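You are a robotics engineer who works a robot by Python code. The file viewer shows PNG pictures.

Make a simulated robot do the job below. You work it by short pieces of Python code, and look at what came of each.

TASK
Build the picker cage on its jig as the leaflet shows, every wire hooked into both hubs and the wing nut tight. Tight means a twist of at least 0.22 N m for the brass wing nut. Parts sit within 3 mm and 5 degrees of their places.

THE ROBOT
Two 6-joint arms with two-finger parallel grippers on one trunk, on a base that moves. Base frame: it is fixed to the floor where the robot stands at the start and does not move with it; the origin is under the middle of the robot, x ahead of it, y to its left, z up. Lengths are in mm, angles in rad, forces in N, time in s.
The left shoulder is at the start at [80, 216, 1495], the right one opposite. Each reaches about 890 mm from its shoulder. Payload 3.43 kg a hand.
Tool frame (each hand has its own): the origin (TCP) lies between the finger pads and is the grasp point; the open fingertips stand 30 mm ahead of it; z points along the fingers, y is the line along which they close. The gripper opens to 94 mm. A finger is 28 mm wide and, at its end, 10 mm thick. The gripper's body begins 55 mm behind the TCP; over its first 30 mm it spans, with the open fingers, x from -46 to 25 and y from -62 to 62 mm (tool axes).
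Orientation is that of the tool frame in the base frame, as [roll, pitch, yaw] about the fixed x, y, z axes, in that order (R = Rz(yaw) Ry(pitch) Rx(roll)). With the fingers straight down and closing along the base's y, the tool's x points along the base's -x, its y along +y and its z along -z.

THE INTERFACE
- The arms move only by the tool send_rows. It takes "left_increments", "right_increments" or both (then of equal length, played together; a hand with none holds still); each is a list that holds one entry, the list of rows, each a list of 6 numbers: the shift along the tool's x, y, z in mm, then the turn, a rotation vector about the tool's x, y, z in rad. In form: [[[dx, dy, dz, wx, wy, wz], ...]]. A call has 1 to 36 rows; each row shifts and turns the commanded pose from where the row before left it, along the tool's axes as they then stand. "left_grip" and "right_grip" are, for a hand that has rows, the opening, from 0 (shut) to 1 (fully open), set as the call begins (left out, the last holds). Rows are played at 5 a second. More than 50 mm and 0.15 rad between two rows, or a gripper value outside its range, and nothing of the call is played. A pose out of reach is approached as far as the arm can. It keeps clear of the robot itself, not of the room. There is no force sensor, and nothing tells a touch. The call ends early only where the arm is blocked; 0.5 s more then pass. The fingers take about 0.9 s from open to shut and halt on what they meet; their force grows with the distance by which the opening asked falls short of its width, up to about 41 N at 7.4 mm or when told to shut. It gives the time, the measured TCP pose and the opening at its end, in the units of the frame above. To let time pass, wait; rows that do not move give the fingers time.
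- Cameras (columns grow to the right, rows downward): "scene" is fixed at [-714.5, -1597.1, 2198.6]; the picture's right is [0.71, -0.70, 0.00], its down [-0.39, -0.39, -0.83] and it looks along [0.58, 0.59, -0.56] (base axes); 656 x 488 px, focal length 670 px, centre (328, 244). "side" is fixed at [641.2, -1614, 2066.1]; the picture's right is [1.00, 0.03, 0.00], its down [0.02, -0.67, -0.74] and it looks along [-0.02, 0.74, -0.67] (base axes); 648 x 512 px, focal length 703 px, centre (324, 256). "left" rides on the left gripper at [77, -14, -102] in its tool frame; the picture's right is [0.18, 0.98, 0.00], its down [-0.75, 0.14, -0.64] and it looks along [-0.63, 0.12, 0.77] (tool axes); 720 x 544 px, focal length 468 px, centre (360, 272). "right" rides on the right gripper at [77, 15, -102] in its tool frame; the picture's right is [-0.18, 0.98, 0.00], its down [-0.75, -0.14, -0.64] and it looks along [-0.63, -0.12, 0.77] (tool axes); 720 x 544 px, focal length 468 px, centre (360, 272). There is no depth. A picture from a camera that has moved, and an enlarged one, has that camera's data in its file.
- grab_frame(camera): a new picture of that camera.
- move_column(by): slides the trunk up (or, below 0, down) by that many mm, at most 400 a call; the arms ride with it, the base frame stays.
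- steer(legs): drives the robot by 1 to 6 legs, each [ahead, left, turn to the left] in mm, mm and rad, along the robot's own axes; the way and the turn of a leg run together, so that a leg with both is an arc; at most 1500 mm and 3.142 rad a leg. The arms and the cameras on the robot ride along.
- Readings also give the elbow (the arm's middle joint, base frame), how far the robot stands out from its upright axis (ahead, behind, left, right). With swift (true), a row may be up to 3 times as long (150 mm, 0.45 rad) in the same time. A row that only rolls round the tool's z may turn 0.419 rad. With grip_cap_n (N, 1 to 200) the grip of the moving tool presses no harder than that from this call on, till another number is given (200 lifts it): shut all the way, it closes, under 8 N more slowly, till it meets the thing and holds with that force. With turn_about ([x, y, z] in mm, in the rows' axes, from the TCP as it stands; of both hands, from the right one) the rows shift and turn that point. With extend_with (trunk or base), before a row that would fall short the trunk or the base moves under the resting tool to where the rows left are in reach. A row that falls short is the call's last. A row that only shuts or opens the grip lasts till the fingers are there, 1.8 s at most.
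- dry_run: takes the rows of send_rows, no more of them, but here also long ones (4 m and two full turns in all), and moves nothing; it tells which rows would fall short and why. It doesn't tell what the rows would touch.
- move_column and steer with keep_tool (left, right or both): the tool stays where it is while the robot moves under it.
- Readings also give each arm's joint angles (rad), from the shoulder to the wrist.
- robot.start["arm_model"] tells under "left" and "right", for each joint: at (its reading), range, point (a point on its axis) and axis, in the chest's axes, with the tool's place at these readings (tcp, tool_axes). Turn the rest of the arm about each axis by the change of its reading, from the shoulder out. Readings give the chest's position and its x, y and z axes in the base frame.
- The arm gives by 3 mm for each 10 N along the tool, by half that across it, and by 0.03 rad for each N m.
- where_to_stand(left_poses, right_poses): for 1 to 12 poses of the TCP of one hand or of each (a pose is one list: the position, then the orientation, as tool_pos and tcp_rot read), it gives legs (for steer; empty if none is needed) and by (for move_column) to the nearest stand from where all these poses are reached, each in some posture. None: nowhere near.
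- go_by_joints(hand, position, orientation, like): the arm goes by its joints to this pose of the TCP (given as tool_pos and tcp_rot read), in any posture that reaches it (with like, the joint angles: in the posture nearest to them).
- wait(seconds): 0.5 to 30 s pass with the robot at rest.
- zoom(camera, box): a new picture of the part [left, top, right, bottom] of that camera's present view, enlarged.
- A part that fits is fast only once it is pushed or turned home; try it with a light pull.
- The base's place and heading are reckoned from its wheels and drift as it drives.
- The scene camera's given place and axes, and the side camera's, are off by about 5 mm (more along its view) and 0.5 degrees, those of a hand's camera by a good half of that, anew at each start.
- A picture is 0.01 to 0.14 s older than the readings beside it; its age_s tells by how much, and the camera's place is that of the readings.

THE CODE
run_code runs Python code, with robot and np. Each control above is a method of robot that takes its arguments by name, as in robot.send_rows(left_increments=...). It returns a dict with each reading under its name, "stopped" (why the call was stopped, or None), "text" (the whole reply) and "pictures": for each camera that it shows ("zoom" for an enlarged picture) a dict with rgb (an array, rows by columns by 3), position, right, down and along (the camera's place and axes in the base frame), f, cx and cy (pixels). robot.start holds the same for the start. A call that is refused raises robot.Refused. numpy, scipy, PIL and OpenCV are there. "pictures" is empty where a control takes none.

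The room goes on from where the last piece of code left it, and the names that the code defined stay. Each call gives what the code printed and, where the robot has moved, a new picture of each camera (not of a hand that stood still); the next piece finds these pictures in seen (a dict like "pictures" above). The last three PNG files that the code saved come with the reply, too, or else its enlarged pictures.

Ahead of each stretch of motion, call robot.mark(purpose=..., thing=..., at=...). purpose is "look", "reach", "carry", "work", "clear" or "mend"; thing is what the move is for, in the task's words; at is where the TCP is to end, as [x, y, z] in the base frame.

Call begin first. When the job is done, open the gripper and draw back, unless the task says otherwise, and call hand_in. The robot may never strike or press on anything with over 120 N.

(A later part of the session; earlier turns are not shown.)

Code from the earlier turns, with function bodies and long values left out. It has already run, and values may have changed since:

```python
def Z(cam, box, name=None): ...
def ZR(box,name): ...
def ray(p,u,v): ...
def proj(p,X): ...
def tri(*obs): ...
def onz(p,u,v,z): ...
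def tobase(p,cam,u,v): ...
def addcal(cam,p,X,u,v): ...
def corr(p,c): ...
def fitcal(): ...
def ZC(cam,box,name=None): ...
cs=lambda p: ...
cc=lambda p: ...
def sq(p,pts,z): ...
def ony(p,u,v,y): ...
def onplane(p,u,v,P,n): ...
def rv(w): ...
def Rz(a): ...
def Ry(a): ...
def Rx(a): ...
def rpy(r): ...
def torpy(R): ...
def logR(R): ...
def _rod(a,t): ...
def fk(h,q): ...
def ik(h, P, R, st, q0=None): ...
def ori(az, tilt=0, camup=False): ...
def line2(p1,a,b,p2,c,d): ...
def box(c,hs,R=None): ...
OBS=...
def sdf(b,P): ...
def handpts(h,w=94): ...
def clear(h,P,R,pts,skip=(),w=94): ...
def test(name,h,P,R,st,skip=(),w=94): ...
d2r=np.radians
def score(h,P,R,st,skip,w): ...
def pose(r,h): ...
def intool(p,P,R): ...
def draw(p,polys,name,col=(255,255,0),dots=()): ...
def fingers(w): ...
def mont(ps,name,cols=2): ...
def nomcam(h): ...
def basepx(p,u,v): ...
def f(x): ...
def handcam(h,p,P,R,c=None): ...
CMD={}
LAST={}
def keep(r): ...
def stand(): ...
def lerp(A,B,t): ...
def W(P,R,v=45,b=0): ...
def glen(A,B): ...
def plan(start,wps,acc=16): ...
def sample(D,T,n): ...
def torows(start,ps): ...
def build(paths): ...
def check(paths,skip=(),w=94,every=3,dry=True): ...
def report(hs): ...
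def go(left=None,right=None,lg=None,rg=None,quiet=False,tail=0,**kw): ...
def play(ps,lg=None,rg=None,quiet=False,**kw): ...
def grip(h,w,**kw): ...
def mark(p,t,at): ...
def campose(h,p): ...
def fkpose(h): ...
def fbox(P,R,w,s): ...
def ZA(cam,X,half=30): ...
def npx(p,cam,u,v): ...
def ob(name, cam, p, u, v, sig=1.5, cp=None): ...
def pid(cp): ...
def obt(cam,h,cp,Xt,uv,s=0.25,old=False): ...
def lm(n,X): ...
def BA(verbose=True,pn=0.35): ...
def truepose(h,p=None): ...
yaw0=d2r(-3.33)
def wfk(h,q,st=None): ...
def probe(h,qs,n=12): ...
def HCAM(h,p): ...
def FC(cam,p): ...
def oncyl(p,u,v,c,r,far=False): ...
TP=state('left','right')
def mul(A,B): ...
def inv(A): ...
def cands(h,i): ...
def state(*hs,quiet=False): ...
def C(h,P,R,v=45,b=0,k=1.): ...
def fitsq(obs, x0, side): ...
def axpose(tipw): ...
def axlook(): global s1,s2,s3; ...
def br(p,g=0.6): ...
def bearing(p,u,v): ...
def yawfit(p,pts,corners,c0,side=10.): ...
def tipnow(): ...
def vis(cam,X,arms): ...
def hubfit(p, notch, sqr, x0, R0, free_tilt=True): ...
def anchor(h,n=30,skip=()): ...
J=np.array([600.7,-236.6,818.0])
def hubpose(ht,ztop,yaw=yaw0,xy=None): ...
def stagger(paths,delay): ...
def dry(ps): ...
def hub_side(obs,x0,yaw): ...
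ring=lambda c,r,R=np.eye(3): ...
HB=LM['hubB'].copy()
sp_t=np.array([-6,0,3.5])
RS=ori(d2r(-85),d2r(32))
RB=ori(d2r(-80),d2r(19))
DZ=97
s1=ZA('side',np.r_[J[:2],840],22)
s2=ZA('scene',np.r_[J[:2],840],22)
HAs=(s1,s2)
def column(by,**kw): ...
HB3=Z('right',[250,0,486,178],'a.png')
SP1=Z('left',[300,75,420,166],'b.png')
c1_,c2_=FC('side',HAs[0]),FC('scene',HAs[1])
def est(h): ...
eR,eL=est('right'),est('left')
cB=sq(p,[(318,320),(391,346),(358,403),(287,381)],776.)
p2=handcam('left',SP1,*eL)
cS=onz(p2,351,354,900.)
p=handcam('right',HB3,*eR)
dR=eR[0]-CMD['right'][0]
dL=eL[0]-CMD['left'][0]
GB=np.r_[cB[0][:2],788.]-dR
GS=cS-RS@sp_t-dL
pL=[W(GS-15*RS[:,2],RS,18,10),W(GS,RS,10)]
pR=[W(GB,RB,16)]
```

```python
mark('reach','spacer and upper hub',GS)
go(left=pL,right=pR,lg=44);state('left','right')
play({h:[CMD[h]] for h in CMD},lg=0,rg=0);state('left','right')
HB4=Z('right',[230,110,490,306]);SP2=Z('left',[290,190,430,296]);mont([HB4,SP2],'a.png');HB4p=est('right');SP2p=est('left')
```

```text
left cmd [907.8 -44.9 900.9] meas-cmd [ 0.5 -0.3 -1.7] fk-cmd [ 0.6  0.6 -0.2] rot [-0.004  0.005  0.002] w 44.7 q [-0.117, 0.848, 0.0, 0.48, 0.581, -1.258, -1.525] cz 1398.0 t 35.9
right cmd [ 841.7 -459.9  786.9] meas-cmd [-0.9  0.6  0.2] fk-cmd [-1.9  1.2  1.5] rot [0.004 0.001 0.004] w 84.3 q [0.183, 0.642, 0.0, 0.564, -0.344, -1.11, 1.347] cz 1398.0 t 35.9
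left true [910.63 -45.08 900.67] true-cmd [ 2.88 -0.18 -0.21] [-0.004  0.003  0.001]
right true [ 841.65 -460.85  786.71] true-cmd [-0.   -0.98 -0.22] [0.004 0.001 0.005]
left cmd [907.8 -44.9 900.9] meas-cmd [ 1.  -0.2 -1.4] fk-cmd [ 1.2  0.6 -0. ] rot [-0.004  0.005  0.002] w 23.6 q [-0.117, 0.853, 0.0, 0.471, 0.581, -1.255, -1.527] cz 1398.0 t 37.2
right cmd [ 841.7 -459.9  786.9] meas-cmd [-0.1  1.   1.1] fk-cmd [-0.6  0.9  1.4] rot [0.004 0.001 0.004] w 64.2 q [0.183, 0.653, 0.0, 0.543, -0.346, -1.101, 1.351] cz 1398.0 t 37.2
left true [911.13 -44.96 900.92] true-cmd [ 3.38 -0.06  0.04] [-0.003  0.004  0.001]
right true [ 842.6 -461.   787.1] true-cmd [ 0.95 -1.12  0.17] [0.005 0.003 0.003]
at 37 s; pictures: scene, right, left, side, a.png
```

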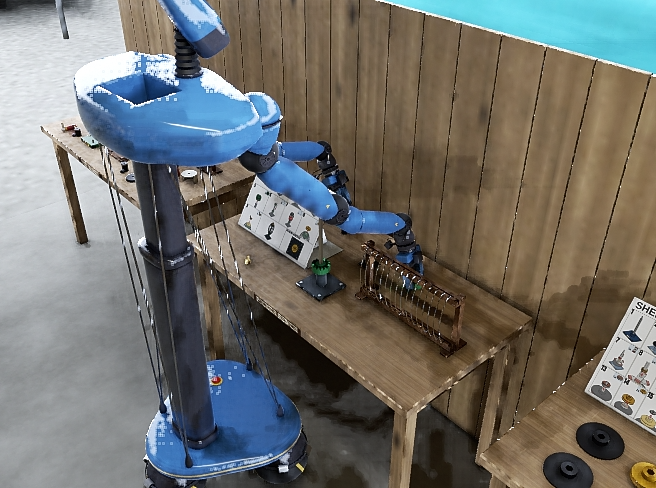

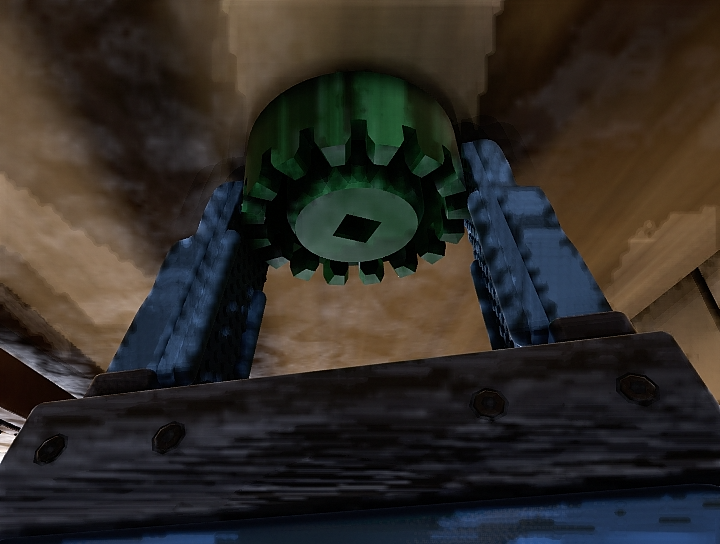

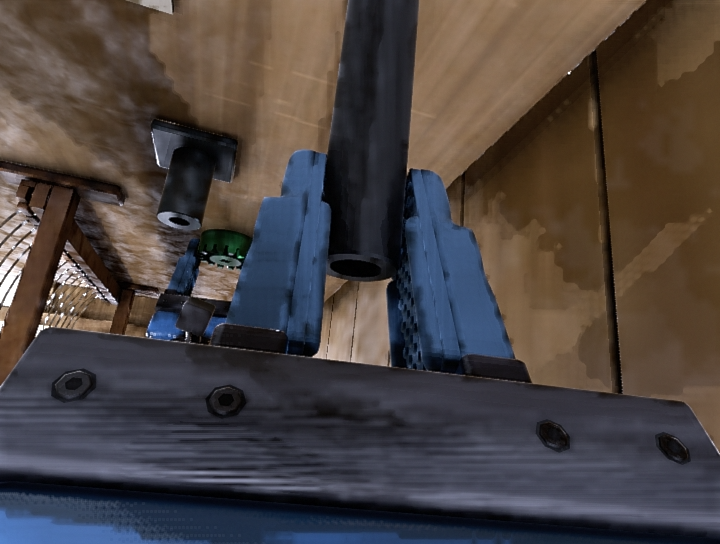

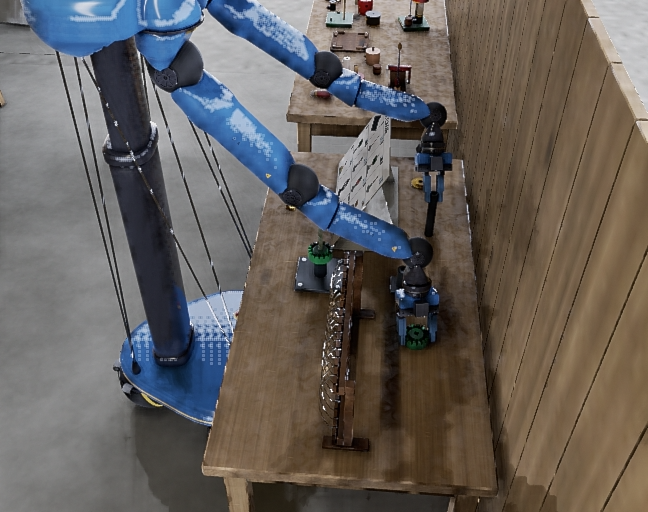

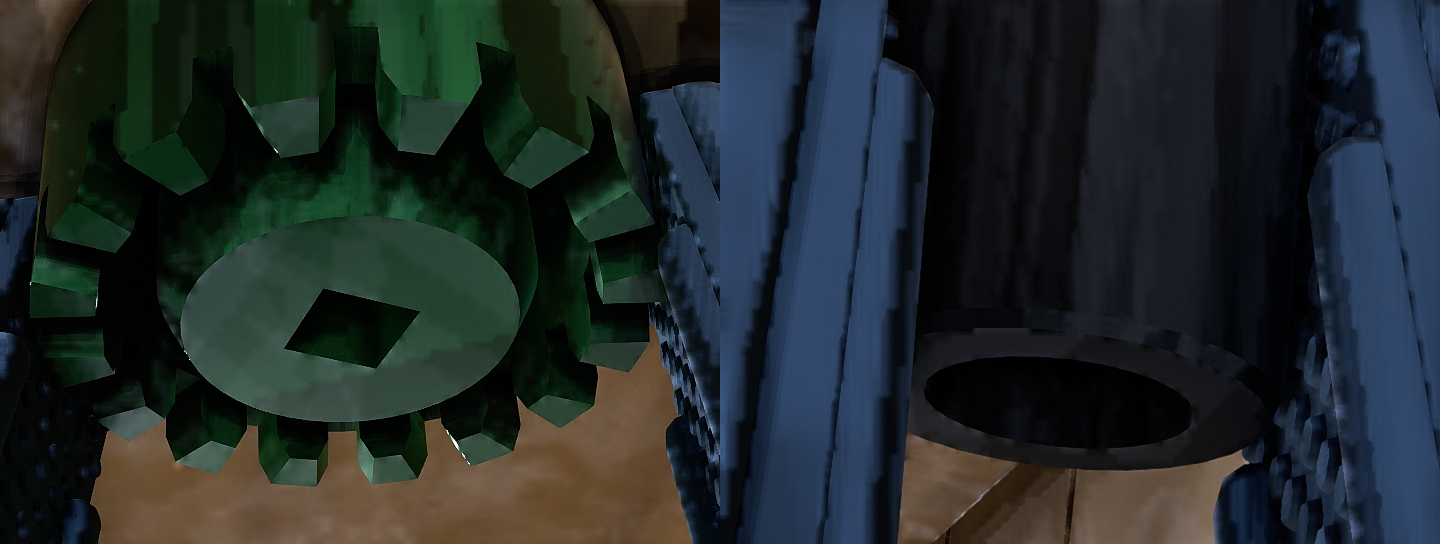

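```python
p=handcam('right',HB4,*HB4p)
nB=[(6,1,194,57),(6,-1,229,40),(5,1,334,27),(5,-1,378,27),(4,1,476,42),(4,-1,513,53)]
qB=[((-1,1),324,289),((1,1),420,312),((1,-1),377,369),((-1,-1),284,349)]
for ft in(True,False):
    c,R,e=hubfit(p,nB,qB,HB,Rz(d2r(-24)),ft);print(c,np.degrees(logR(R)),e)
hubB_t=mul(inv(HB4p),(c,R));print(hubB_t[0])
p=handcam('left',SP2,*SP2p)
for z in(899,900,901,902):
    X=onz(p,338,402,z);print(z,X,SP2p[1].T@(X-SP2p[0]),np.linalg.norm(onz(p,205,394,z)-onz(p,472,414,z)))
print('bore before',np.linalg.norm(onz(p2,238,341,900)-onz(p2,464,367,900)))
mark('carry','spacer',[601,-237,1000])
column(107);state('left','right');
```

```text
[ 841.752 -458.759  778.483] [ -0.089  -0.962 -23.707] [-1.6 -0.4  3.3  2.9 -1.4 -0.9 -0.6 -1.2 -0.2 -1.   1.2  0.9 -0.6 -0.4 -0.1  0.4 -0.6  0.2  0.4 -0.5]
[ 841.713 -458.598  778.582] [ -0.     -0.    -24.057] [-1.9  0.7  3.3  3.7 -1.  -0.7 -0.1 -1.3  0.2 -1.7  1.4 -0.  -0.6 -0.1 -0.2 -0.3 -1.3 -0.3 -0.2 -0.1]
[3.94  0.164 8.4  ]
899 [911.456 -58.621 899.   ] [-11.051   0.616   8.641] 15.883786545852693
900 [910.867 -55.748 900.   ] [-9.117  0.28   6.244] 15.53570719358916
901 [910.279 -52.875 901.   ] [-7.182 -0.056  3.846] 15.18762784132573
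902 [909.69  -50.001 902.   ] [-5.248 -0.391  1.449] 14.839548489062297
bore before 15.054222979957514
None [229.4, -81.1, 1504.5] [-836.0, 4.0]
left cmd [ 907.8  -44.9 1007.9] meas-cmd [ 1.5  0.4 -1.6] fk-cmd [ 2.5  0.1 -0.7] rot [-0.004  0.005  0.002] w 23.6 q [-0.117, 0.848, 0.0, 0.48, 0.581, -1.258, -1.525] cz 1504.5 t 39.1
right cmd [ 841.7 -459.9  893.9] meas-cmd [-0.7 -0.1 -0.2] fk-cmd [0.4 0.6 1.1] rot [0.003 0.003 0.001] w 64.2 q [0.183, 0.646, 0.0, 0.557, -0.344, -1.108, 1.347] cz 1504.5 t 39.1
left true [ 912.    -45.28 1007.41] true-cmd [ 4.24 -0.37 -0.47] [-0.005  0.004  0.003]
right true [ 841.23 -461.16  893.28] true-cmd [-0.43 -1.28 -0.66] [0.004 0.005 0.003]
at 39 s; pictures: scene, right, left, side
```

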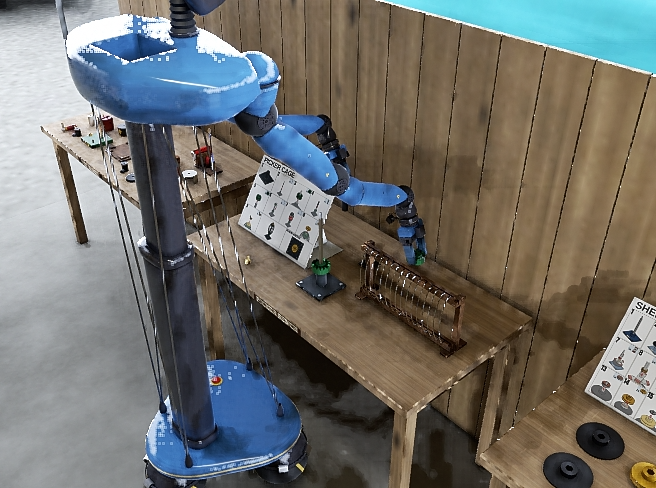

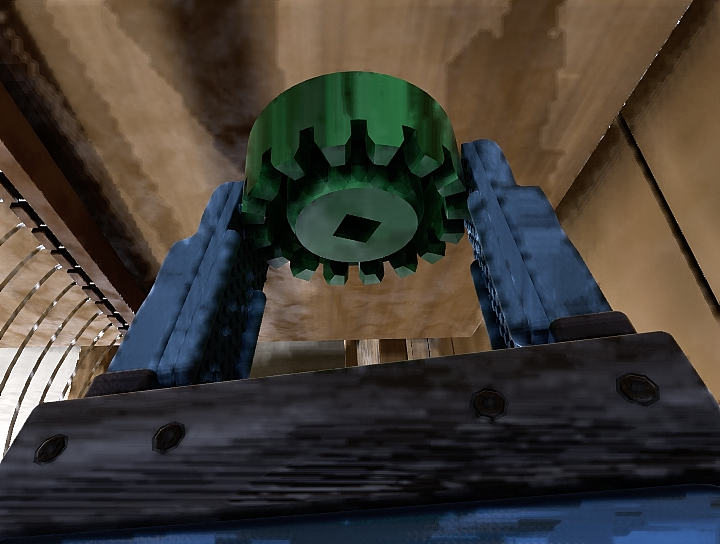

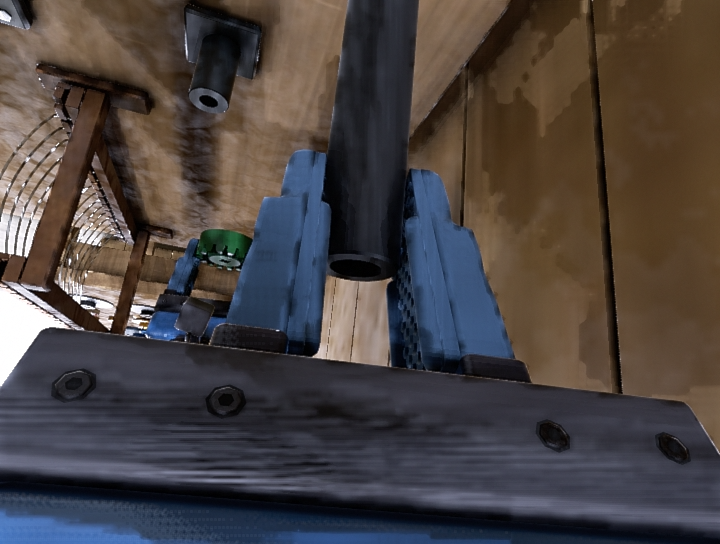

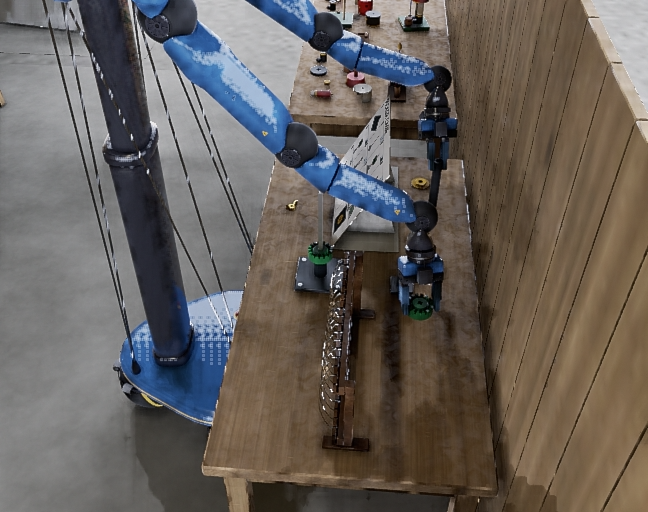

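```python
sp_t=np.array([-6.1,-0.2,2.5]);J=np.array([601.0,-236.6,818.0]);ZT=1055.0
RS2=Rz(d2r(33))@CMD['left'][1]
TS=np.r_[J[:2],ZT+150+14]-RS2@sp_t-[2.0,-0.5,0]
pL=[W([890,-80,1150],Rz(d2r(15))@CMD['left'][1],45,70),W([740,-200,1238],Rz(d2r(38))@CMD['left'][1],45,80),W(TS+[18,6,10],RS2,40,12),W(TS,RS2,15)]
pR=[W([835,-435,1140],Rz(d2r(25))@CMD['right'][1],30)]
check({'left':pL,'right':pR},skip=('cage','spacer'),every=2,w={'left':24,'right':64})
for cam in('side','scene'): print(cam,vis(cam,np.r_[J[:2],ZT],{'left':(TS,RS2),'right':pR[-1][:2]}))
```

```text
rows 14
  left 0 [ 906.  -48. 1018.] [-0.12  0.78  0.    0.66  0.56 -1.33 -1.45] [('leaf', 72), ('prop', 88)]
  left 2 [ 898.  -64. 1083.] [-0.16  0.66  0.    1.07  0.51 -1.51 -1.16] [('leaf', 100), ('wall', 109)]
  left 4 [ 867.  -97. 1157.] [-0.25  0.58  0.    1.45  0.44 -1.66 -0.8 ] [('leaf', 129), ('wall', 140)]
  left 6 [ 807. -147. 1199.] [-0.41  0.5   0.    1.74  0.3  -1.75 -0.46] [('leaf', 152), ('wall', 201)]
  left 8 [ 739. -191. 1228.] [-0.59  0.45  0.    1.94  0.15 -1.85 -0.19] [('axle', 185), ('leaf', 185)]
  left 10 [ 662. -215. 1232.] [-0.75  0.36  0.    2.11  0.07 -1.92 -0.08] [('axle', 150), ('leaf', 216)]
  left 12 [ 604. -228. 1223.] [-0.88  0.28  0.    2.21  0.01 -1.93 -0.02] [('axle', 135), ('leaf', 244)]
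  left 13 [ 595. -231. 1218.] [-0.91  0.26  0.    2.21  0.   -1.92 -0.  ] [('axle', 130), ('leaf', 248)]
left worst (72, 'leaf', 0) margin 0.07 err 0.0 dq 0.21
  right 0 [ 841. -459.  901.] [ 0.18  0.62  0.    0.63 -0.34 -1.15  1.32] [('rack', 84), ('axle', 113)]
  right 2 [ 841. -456.  934.] [ 0.18  0.53  0.    0.89 -0.31 -1.3   1.21] [('rack', 85), ('axle', 107)]
  right 4 [ 839. -452.  976.] [ 0.18  0.48  0.    1.11 -0.29 -1.43  1.09] [('rack', 96), ('axle', 109)]
  right 6 [ 838. -447. 1017.] [ 0.17  0.45  0.    1.28 -0.28 -1.55  0.98] [('rack', 104), ('axle', 116)]
  right 8 [ 837. -443. 1059.] [ 0.17  0.45  0.    1.42 -0.27 -1.66  0.88] [('rack', 120), ('axle', 125)]
  right 10 [ 836. -439. 1101.] [ 0.17  0.47  0.    1.53 -0.25 -1.77  0.78] [('axle', 135), ('wall', 145)]
  right 12 [ 835. -436. 1133.] [ 0.17  0.49  0.    1.6  -0.25 -1.85  0.71] [('axle', 137), ('wall', 147)]
  right 13 [ 835. -435. 1140.] [ 0.17  0.49  0.    1.62 -0.24 -1.86  0.69] [('axle', 137), ('wall', 147)]
right worst (84, 'rack', 0) margin 0.14 err 0.0 dq 0.14
every row is in reach
side [98, 27]
scene [100, 3]
at 39 s; pictures: scene, side
```

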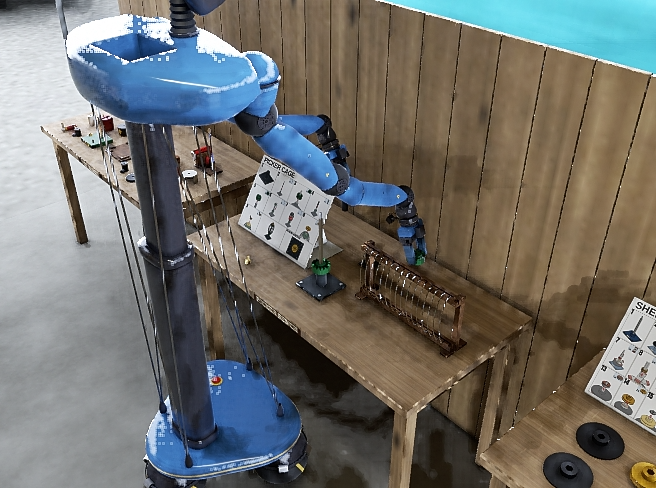

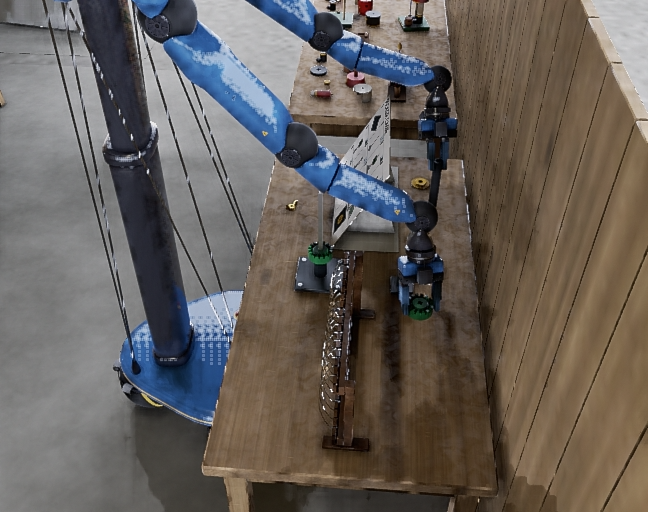

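```python
pR=[W([850,-445,1160],Rz(d2r(25))@CMD['right'][1],30)]
print([vis(cam,np.r_[J[:2],ZT],{'right':pR[-1][:2]}) for cam in('side','scene')])
mark('carry','spacer',TS)
go(left=pL,right=pR);state('left','right')
s1=ZA('side',np.r_[J[:2],ZT+5],22);s2=ZA('scene',np.r_[J[:2],ZT+5],22);s3=Z('left',[290,0,480,143]);s4=Z('left',[290,190,430,296]);mont([s1,s2,s3,s4],'a.png')
```

```text
[[34], [22]]
left cmd [ 595.2 -230.9 1217.9] meas-cmd [ 2.3 -0.6  0. ] fk-cmd [ 1.9  0.4 -0.4] rot [ 0.001 -0.     0.   ] w 23.6 q [-0.899, 0.265, 0.0, 2.21, 0.003, -1.915, -0.005] cz 1504.2 t 42.2
right cmd [ 850. -445. 1160.] meas-cmd [-0.4 -0.2 -0.3] fk-cmd [ 0.1 -0.2  0.3] rot [-0.004  0.004 -0.001] w 64.2 q [0.18, 0.56, 0.0, 1.569, -0.248, -1.881, 0.672] cz 1504.2 t 42.2
left true [ 598.2  -231.07 1217.59] true-cmd [ 3.04 -0.22 -0.3 ] [-0.001 -0.001 -0.001]
right true [ 850.67 -444.91 1160.54] true-cmd [0.67 0.09 0.54] [-0.004  0.002  0.001]
at 42 s; pictures: scene, right, left, side, a.png
```

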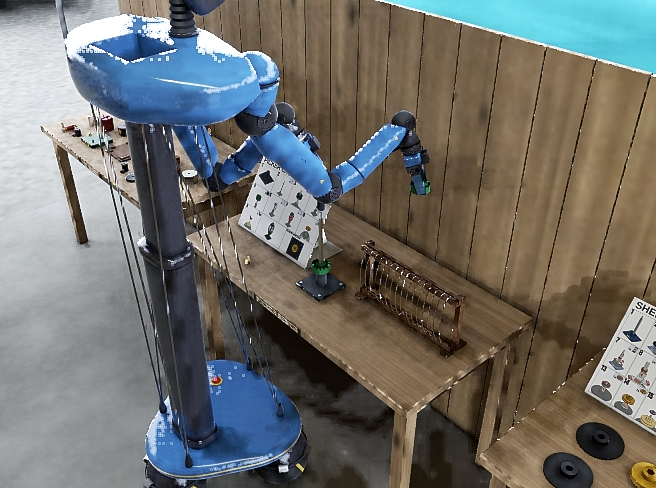

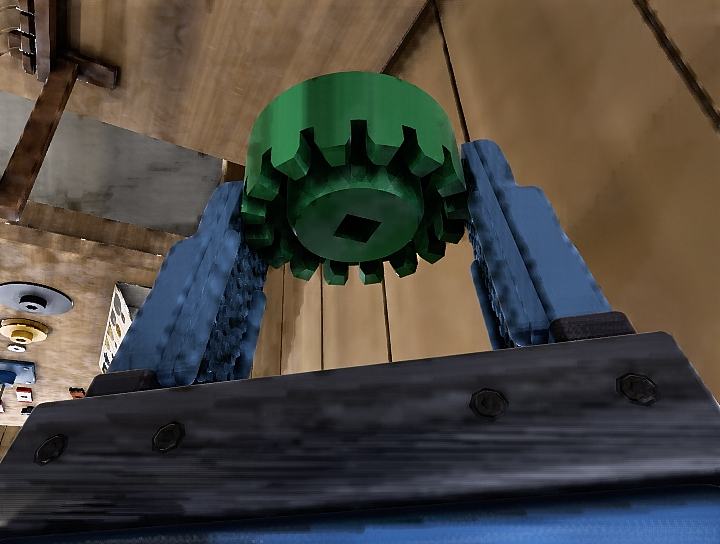

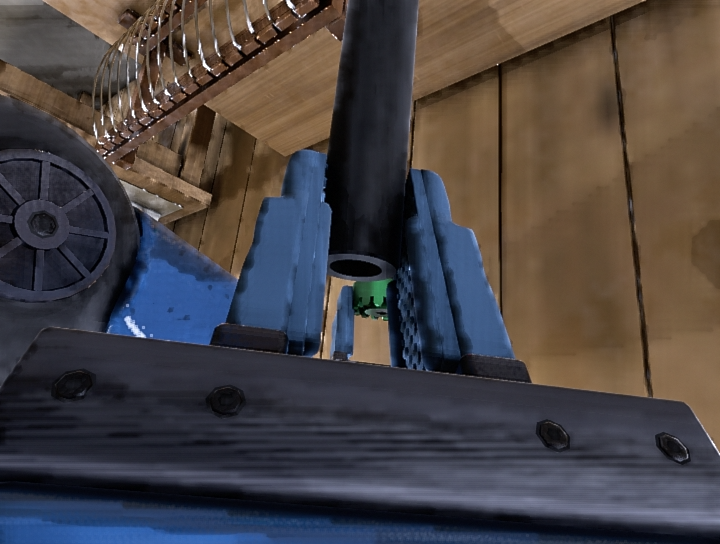

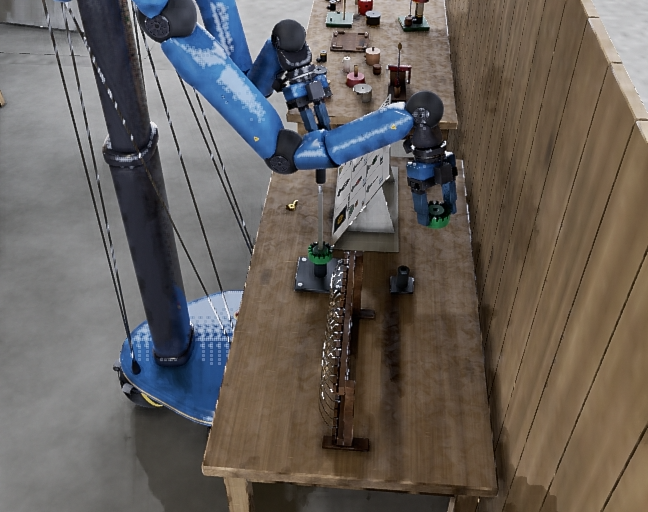

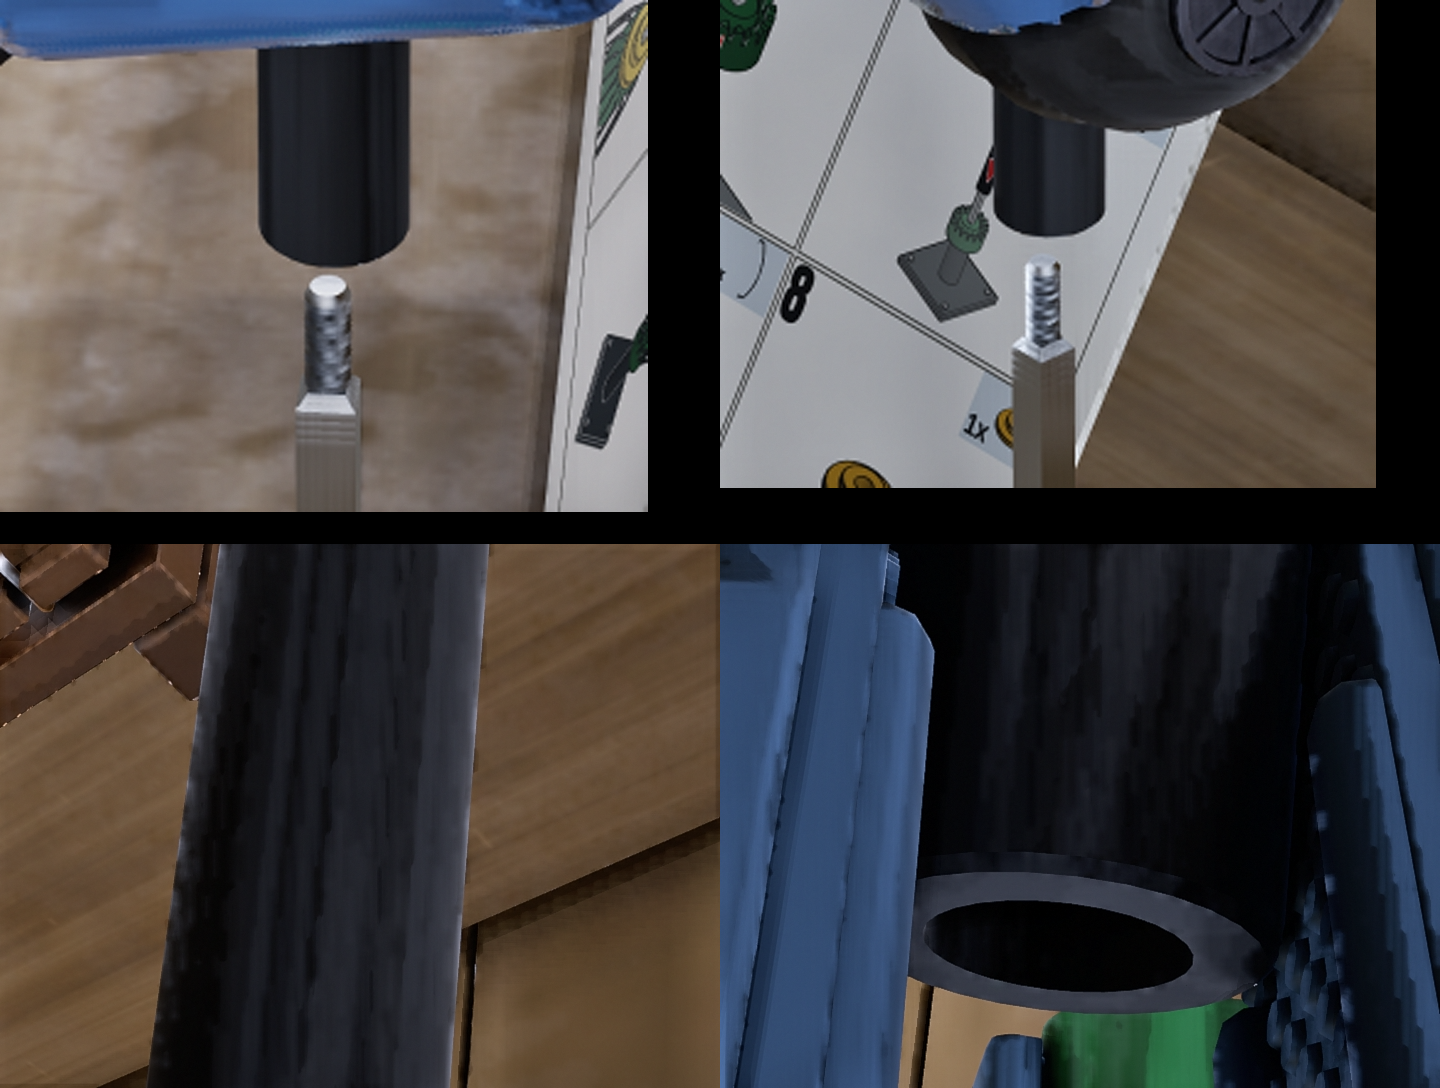

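```python
c1_,c2_=FC('side',s1),FC('scene',s2)
stud=tri((c1_,327.5,286),(c2_,323,261));print('stud',stud)
print('tube bottom',oncyl(c1_,334,267,np.r_[602.3,-237.3,0],11.6))
P,R=CMD['left'];P=P+[-1.25,0.75,0]
go(left=[W(P+[0,0,-8],R,6),W(P+[0,0,-46],R,8)]);state('left')
```

```text
stud (array([ 601.205, -237.05 , 1054.738]), [0.01, 0.01])
tube bottom (np.float64(-88.42), np.float64(1067.25))
left cmd [ 593.9 -230.1 1171.9] meas-cmd [ 2.9 -0.2 -1.1] fk-cmd [ 2.5 -0.1 -0.6] rot [ 0.001 -0.     0.   ] w 23.6 q [-0.899, 0.173, 0.0, 2.154, 0.005, -1.766, -0.007] cz 1504.2 t 44.1
left true [ 598.25 -229.82 1171.19] true-cmd [ 4.34  0.29 -0.7 ] [0.    0.    0.001]
at 44 s; pictures: scene, left, side
```

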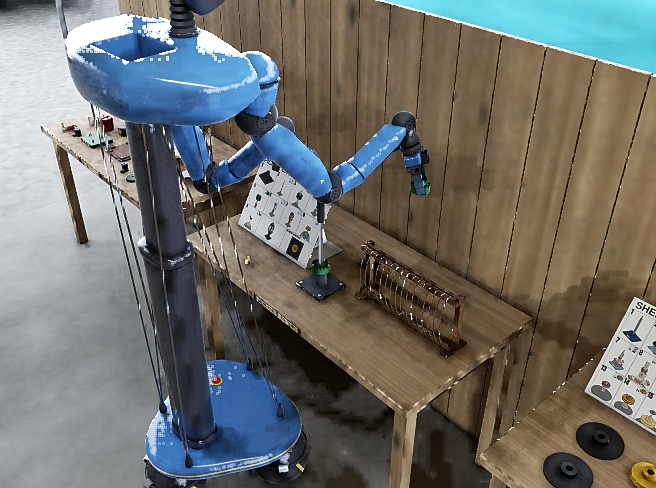

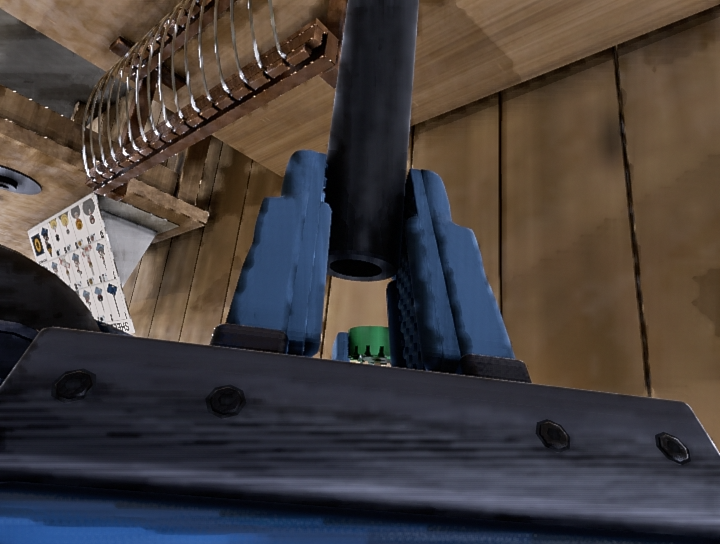

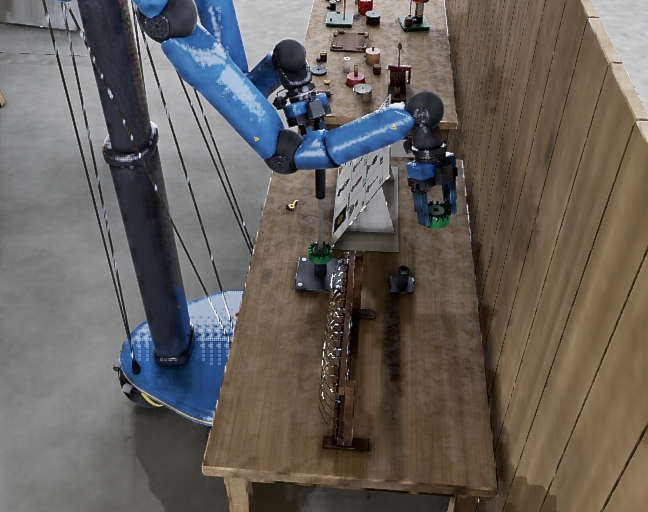

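```python
P,R=CMD['left']
go(left=[W(P+[0,0,-160],R,20),W(P+[0,0,-172.5],R,4)]);state('left')
s1=ZA('side',np.r_[J[:2],855],22);s2=ZA('scene',np.r_[J[:2],855],22);s3=ZA('side',np.r_[J[:2],1015],27);s4=Z('left',[290,190,430,296]);mont([s1,s2,s3,s4],'a.png')
```

```text
left cmd [ 593.9 -230.1  999.4] meas-cmd [ 1.  -1.8  0.2] fk-cmd [ 2.2 -0.3  0.7] rot [-0.    -0.004  0.001] w 23.6 q [-0.902, 0.0, 0.0, 1.785, 0.0, -1.223, -0.003] cz 1504.3 t 46.8
left true [ 594.92 -230.57 1000.82] true-cmd [ 1.01 -0.47  1.43] [-0.002 -0.003 -0.002]
at 47 s; pictures: scene, left, side, a.png
```

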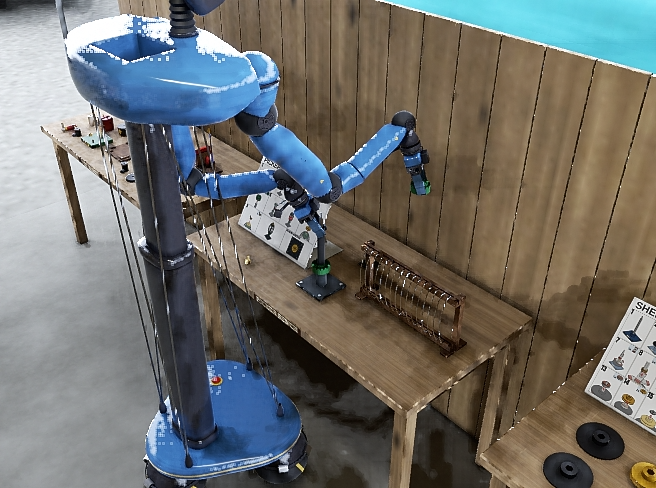

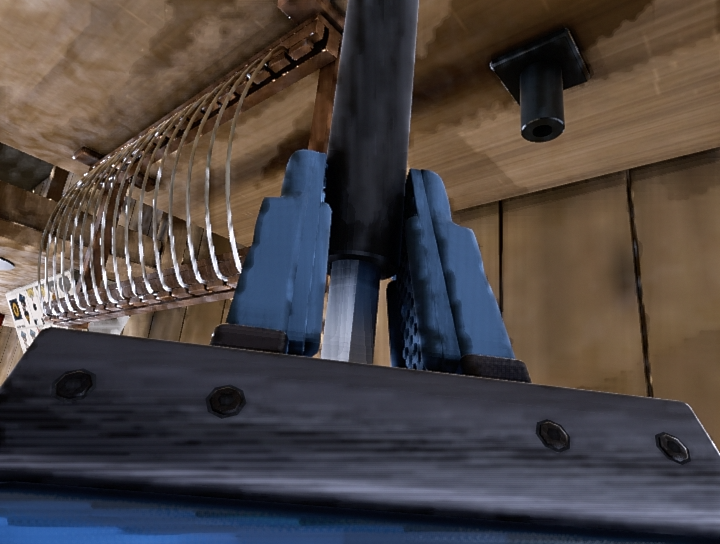

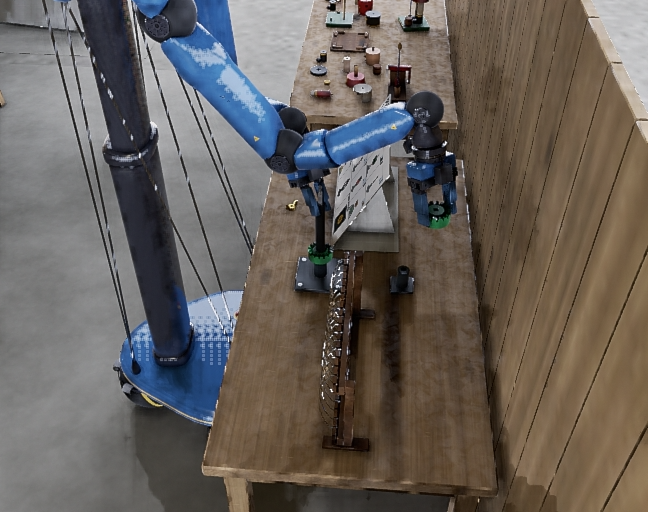

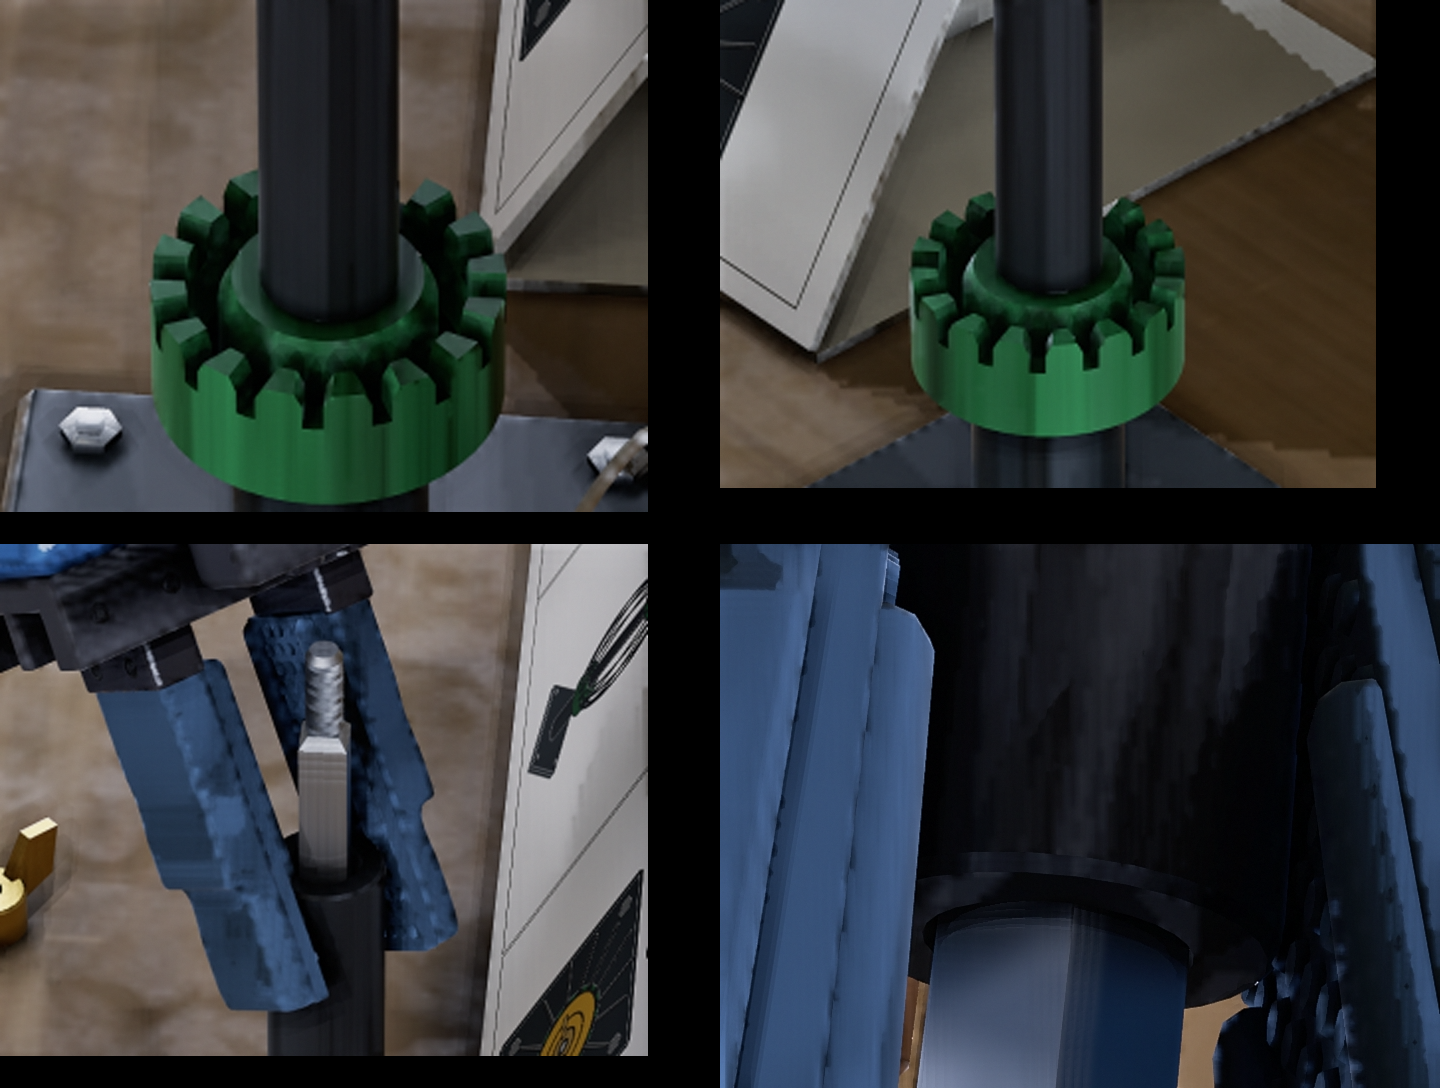

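```python
OBS.pop('spacer',None)
azP=d2r(-85);RP=ori(azP,d2r(42));PP=np.r_[J[:2],1070]-250*np.array([np.cos(azP),np.sin(azP),0])
P,R=CMD['left']
pL=[W(P+[0,0,1.5],R,0.7),W(P+55*Rz(d2r(128))@[1,0,0]+[0,0,25],R,20,30),W(PP,RP,40)]
T=hubpose(hubB_t,ZT+26+22);T=(T[0]-[0.3,0.4,0.4],T[1]);print(T[0],np.degrees(np.arctan2(T[1][1,2],T[1][0,2])))
pR=[W([690,-300,1140],lerp(CMD['right'],T,0.75)[1],45,60),W(T[0]+[10,-8,10],T[1],35,12),W(*T,15)]
check({'left':pL,'right':pR},skip=('cage',),every=3,w={'left':94,'right':64})
for cam in('side','scene'): print(cam,vis(cam,np.r_[J[:2],ZT],{'left':(PP,RP),'right':T}))
print(proj(handcam('left',dict(f=468,cx=360,cy=272),PP,RP),[np.r_[J[:2],z] for z in(824,850,1026,1055,1100)]))
```

```text
[ 601.099 -237.962 1111.821] -59.27314681291684
rows 12
  left 0 [ 594. -230. 1000.] [-0.91 -0.    0.    1.79  0.   -1.23 -0.  ] [('axle', 11), ('leaf', 113)]
  left 3 [ 579. -211. 1011.] [-0.91 -0.06  0.    1.89  0.   -1.27 -0.  ] [('axle', 31), ('leaf', 119)]
  left 6 [ 566. -130. 1037.] [-0.67 -0.25  0.    2.13  0.24 -1.32 -0.39] [('axle', 78), ('leaf', 127)]
  left 9 [ 576.  -20. 1063.] [-0.1  -0.28  0.    2.2   0.68 -1.67 -1.14] [('leaf', 133), ('prop', 145)]
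  left 11 [ 579.   12. 1070.] [ 0.06 -0.24  0.    2.18  0.76 -1.82 -1.3 ] [('leaf', 136), ('prop', 150)]
left worst (11, 'axle', 0) margin 0.19 err 0.0 dq 0.27
  right 0 [ 844. -439. 1159.] [ 0.17  0.54  0.    1.6  -0.25 -1.89  0.68] [('wall', 138), ('axle', 141)]
  right 3 [ 779. -381. 1151.] [ 0.06  0.36  0.    1.87 -0.29 -2.01  0.76] [('axle', 126), ('rack', 159)]
  right 6 [ 696. -307. 1140.] [-0.13  0.16  0.    2.13 -0.35 -2.12  0.93] [('axle', 112), ('rack', 147)]
  right 9 [ 622. -254. 1124.] [-0.34 -0.02  0.    2.29 -0.39 -2.17  1.13] [('axle', 44), ('rack', 165)]
  right 11 [ 601. -238. 1112.] [-0.42 -0.07  0.    2.3  -0.39 -2.15  1.22] [('axle', 33), ('rack', 172)]
right worst (33, 'axle', 11) margin -0.16 err 0.0 dq 0.11
right hand would fall short: row 5, 6, 7, 8, 9, 10 (row 5: joint 5 at its end (1 is at the shoulder); short by 40.0 mm and 0.017 rad; no clear posture reaches the last pose from here; it does with the base 0.0 mm ahead and 200.0 to the left; it does with the tool turned by [0.506, -0.105, 0.122] rad about the base axes; with extend_with the robot looks for a place from which the rows are in reach)
side [216, 6]
scene [216, 10]
[[355.177  30.166]
 [351.482  57.22 ]
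 [324.465 255.028]
 [319.647 290.303]
 [311.945 346.695]]
at 47 s; pictures: scene, side
```

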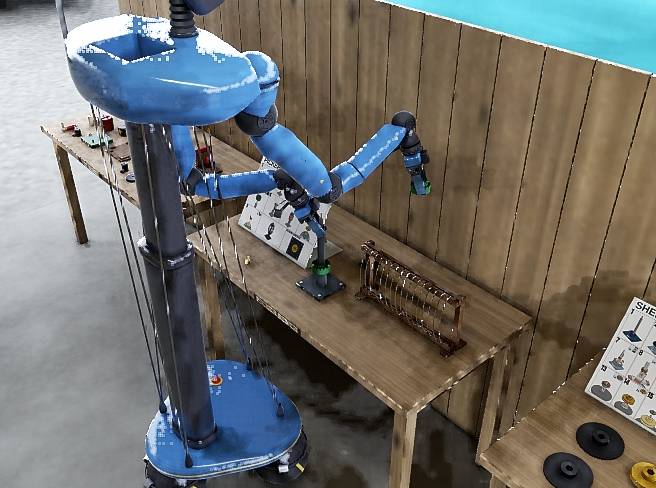

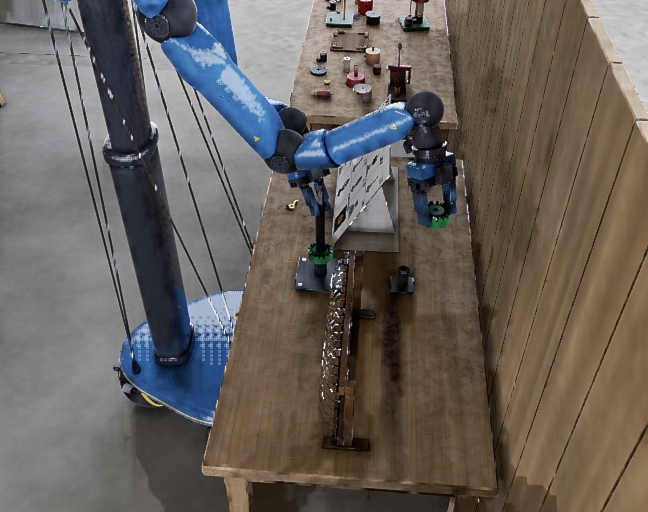

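```python
YB=yaw0+np.pi/2
T=hubpose(hubB_t,ZT+26+22,YB);T=(T[0]-[0.3,0.4,0.4],T[1]);print(T[0],np.degrees(np.arctan2(T[1][1,2],T[1][0,2])))
pR=[W([690,-300,1140],lerp(CMD['right'],T,0.8)[1],45,60),W(T[0]+[10,-8,10],T[1],35,12),W(*T,15)]
pL[0]=W(CMD['left'][0]+[0,0,1.5],CMD['left'][1],0.5)
check({'left':pL,'right':pR},skip=('cage',),every=4,w={'left':94,'right':64},dry=False)
ps=stagger({'right':pR,'left':pL},{'right':3});t=dry(ps);print(t,len(ps['left']))
print([np.linalg.norm(a[0]-b[0]).round() for a,b in zip(ps['left'],ps['right'])])
assert 'every row' in t
mark('carry','upper hub',T[0])
play(ps,lg=94);state('left','right')
s1=ZA('side',np.r_[J[:2],ZT+18],27);s2=ZA('scene',np.r_[J[:2],ZT+18],27);s3=Z('left',[245,240,405,361]);s4=Z('right',[230,110,490,306]);mont([s1,s2,s3,s4],'a.png')
```

```text
[ 601.662 -236.601 1111.821] 30.72685318708316
rows 14
  left 0 [ 594. -230. 1000.] [-0.91 -0.    0.    1.79  0.   -1.23 -0.  ] [('axle', 11), ('leaf', 113)]
  left 4 [ 582. -216. 1009.] [-0.91 -0.05  0.    1.87  0.   -1.26 -0.  ] [('axle', 27), ('leaf', 118)]
  left 8 [ 567. -115. 1041.] [-0.6  -0.27  0.    2.16  0.31 -1.34 -0.5 ] [('axle', 90), ('leaf', 128)]
  left 12 [ 578.    4. 1068.] [ 0.02 -0.25  0.    2.18  0.74 -1.78 -1.26] [('leaf', 135), ('prop', 149)]
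  left 13 [ 579.   12. 1070.] [ 0.06 -0.24  0.    2.18  0.76 -1.82 -1.3 ] [('leaf', 136), ('prop', 150)]
left worst (11, 'axle', 0) margin 0.19 err 0.0 dq 0.25
  right 0 [ 845. -440. 1159.] [ 0.18  0.54  0.    1.61 -0.23 -1.89  0.64] [('wall', 138), ('axle', 142)]
  right 4 [ 781. -382. 1151.] [ 0.14  0.32  0.    1.94 -0.11 -1.94  0.25] [('axle', 134), ('rack', 165)]
  right 8 [ 707. -316. 1142.] [ 0.08  0.11  0.    2.21  0.06 -1.99 -0.15] [('axle', 112), ('rack', 144)]
  right 12 [ 609. -242. 1118.] [-0.09 -0.17  0.    2.42  0.15 -1.95 -0.37] [('axle', 34), ('rack', 152)]
  right 13 [ 602. -237. 1112.] [-0.11 -0.2   0.    2.43  0.14 -1.92 -0.36] [('axle', 33), ('rack', 153)]
right worst (33, 'axle', 13) margin 0.01 err 0.0 dq 0.11
every row is in reach 17
[np.float64(371.0), np.float64(370.0), np.float64(370.0), np.float64(369.0), np.float64(368.0), np.float64(361.0), np.float64(355.0), np.float64(352.0), np.float64(351.0), np.float64(353.0), np.float64(357.0), np.float64(351.0), np.float64(333.0), np.float64(305.0), np.float64(279.0), np.float64(261.0), np.float64(254.0)]
right cmd [ 601.7 -236.6 1111.8] meas-cmd [-1.5  1.2  1.8] fk-cmd [-0.9  1.5  0.9] rot [ 0.    -0.001  0.001] w 64.2 q [-0.119, -0.199, 0.0, 2.428, 0.14, -1.927, -0.356] cz 1504.2 t 51.5
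left cmd [ 579.2   12.4 1070. ] meas-cmd [1.4 1.4 0.7] fk-cmd [ 1.1  1.6 -0.9] rot [-0.001 -0.001  0.004] w 94.1 q [0.065, -0.239, 0.0, 2.171, 0.764, -1.82, -1.304] cz 1504.2 t 51.5
left true [ 580.71   13.51 1070.  ] true-cmd [ 1.5   1.06 -0.  ] [-0.002  0.     0.001]
right true [ 600.53 -235.8  1112.89] true-cmd [-1.14  0.8   1.07] [-0.001  0.    -0.001]
at 52 s; pictures: scene, right, left, side, a.png
```

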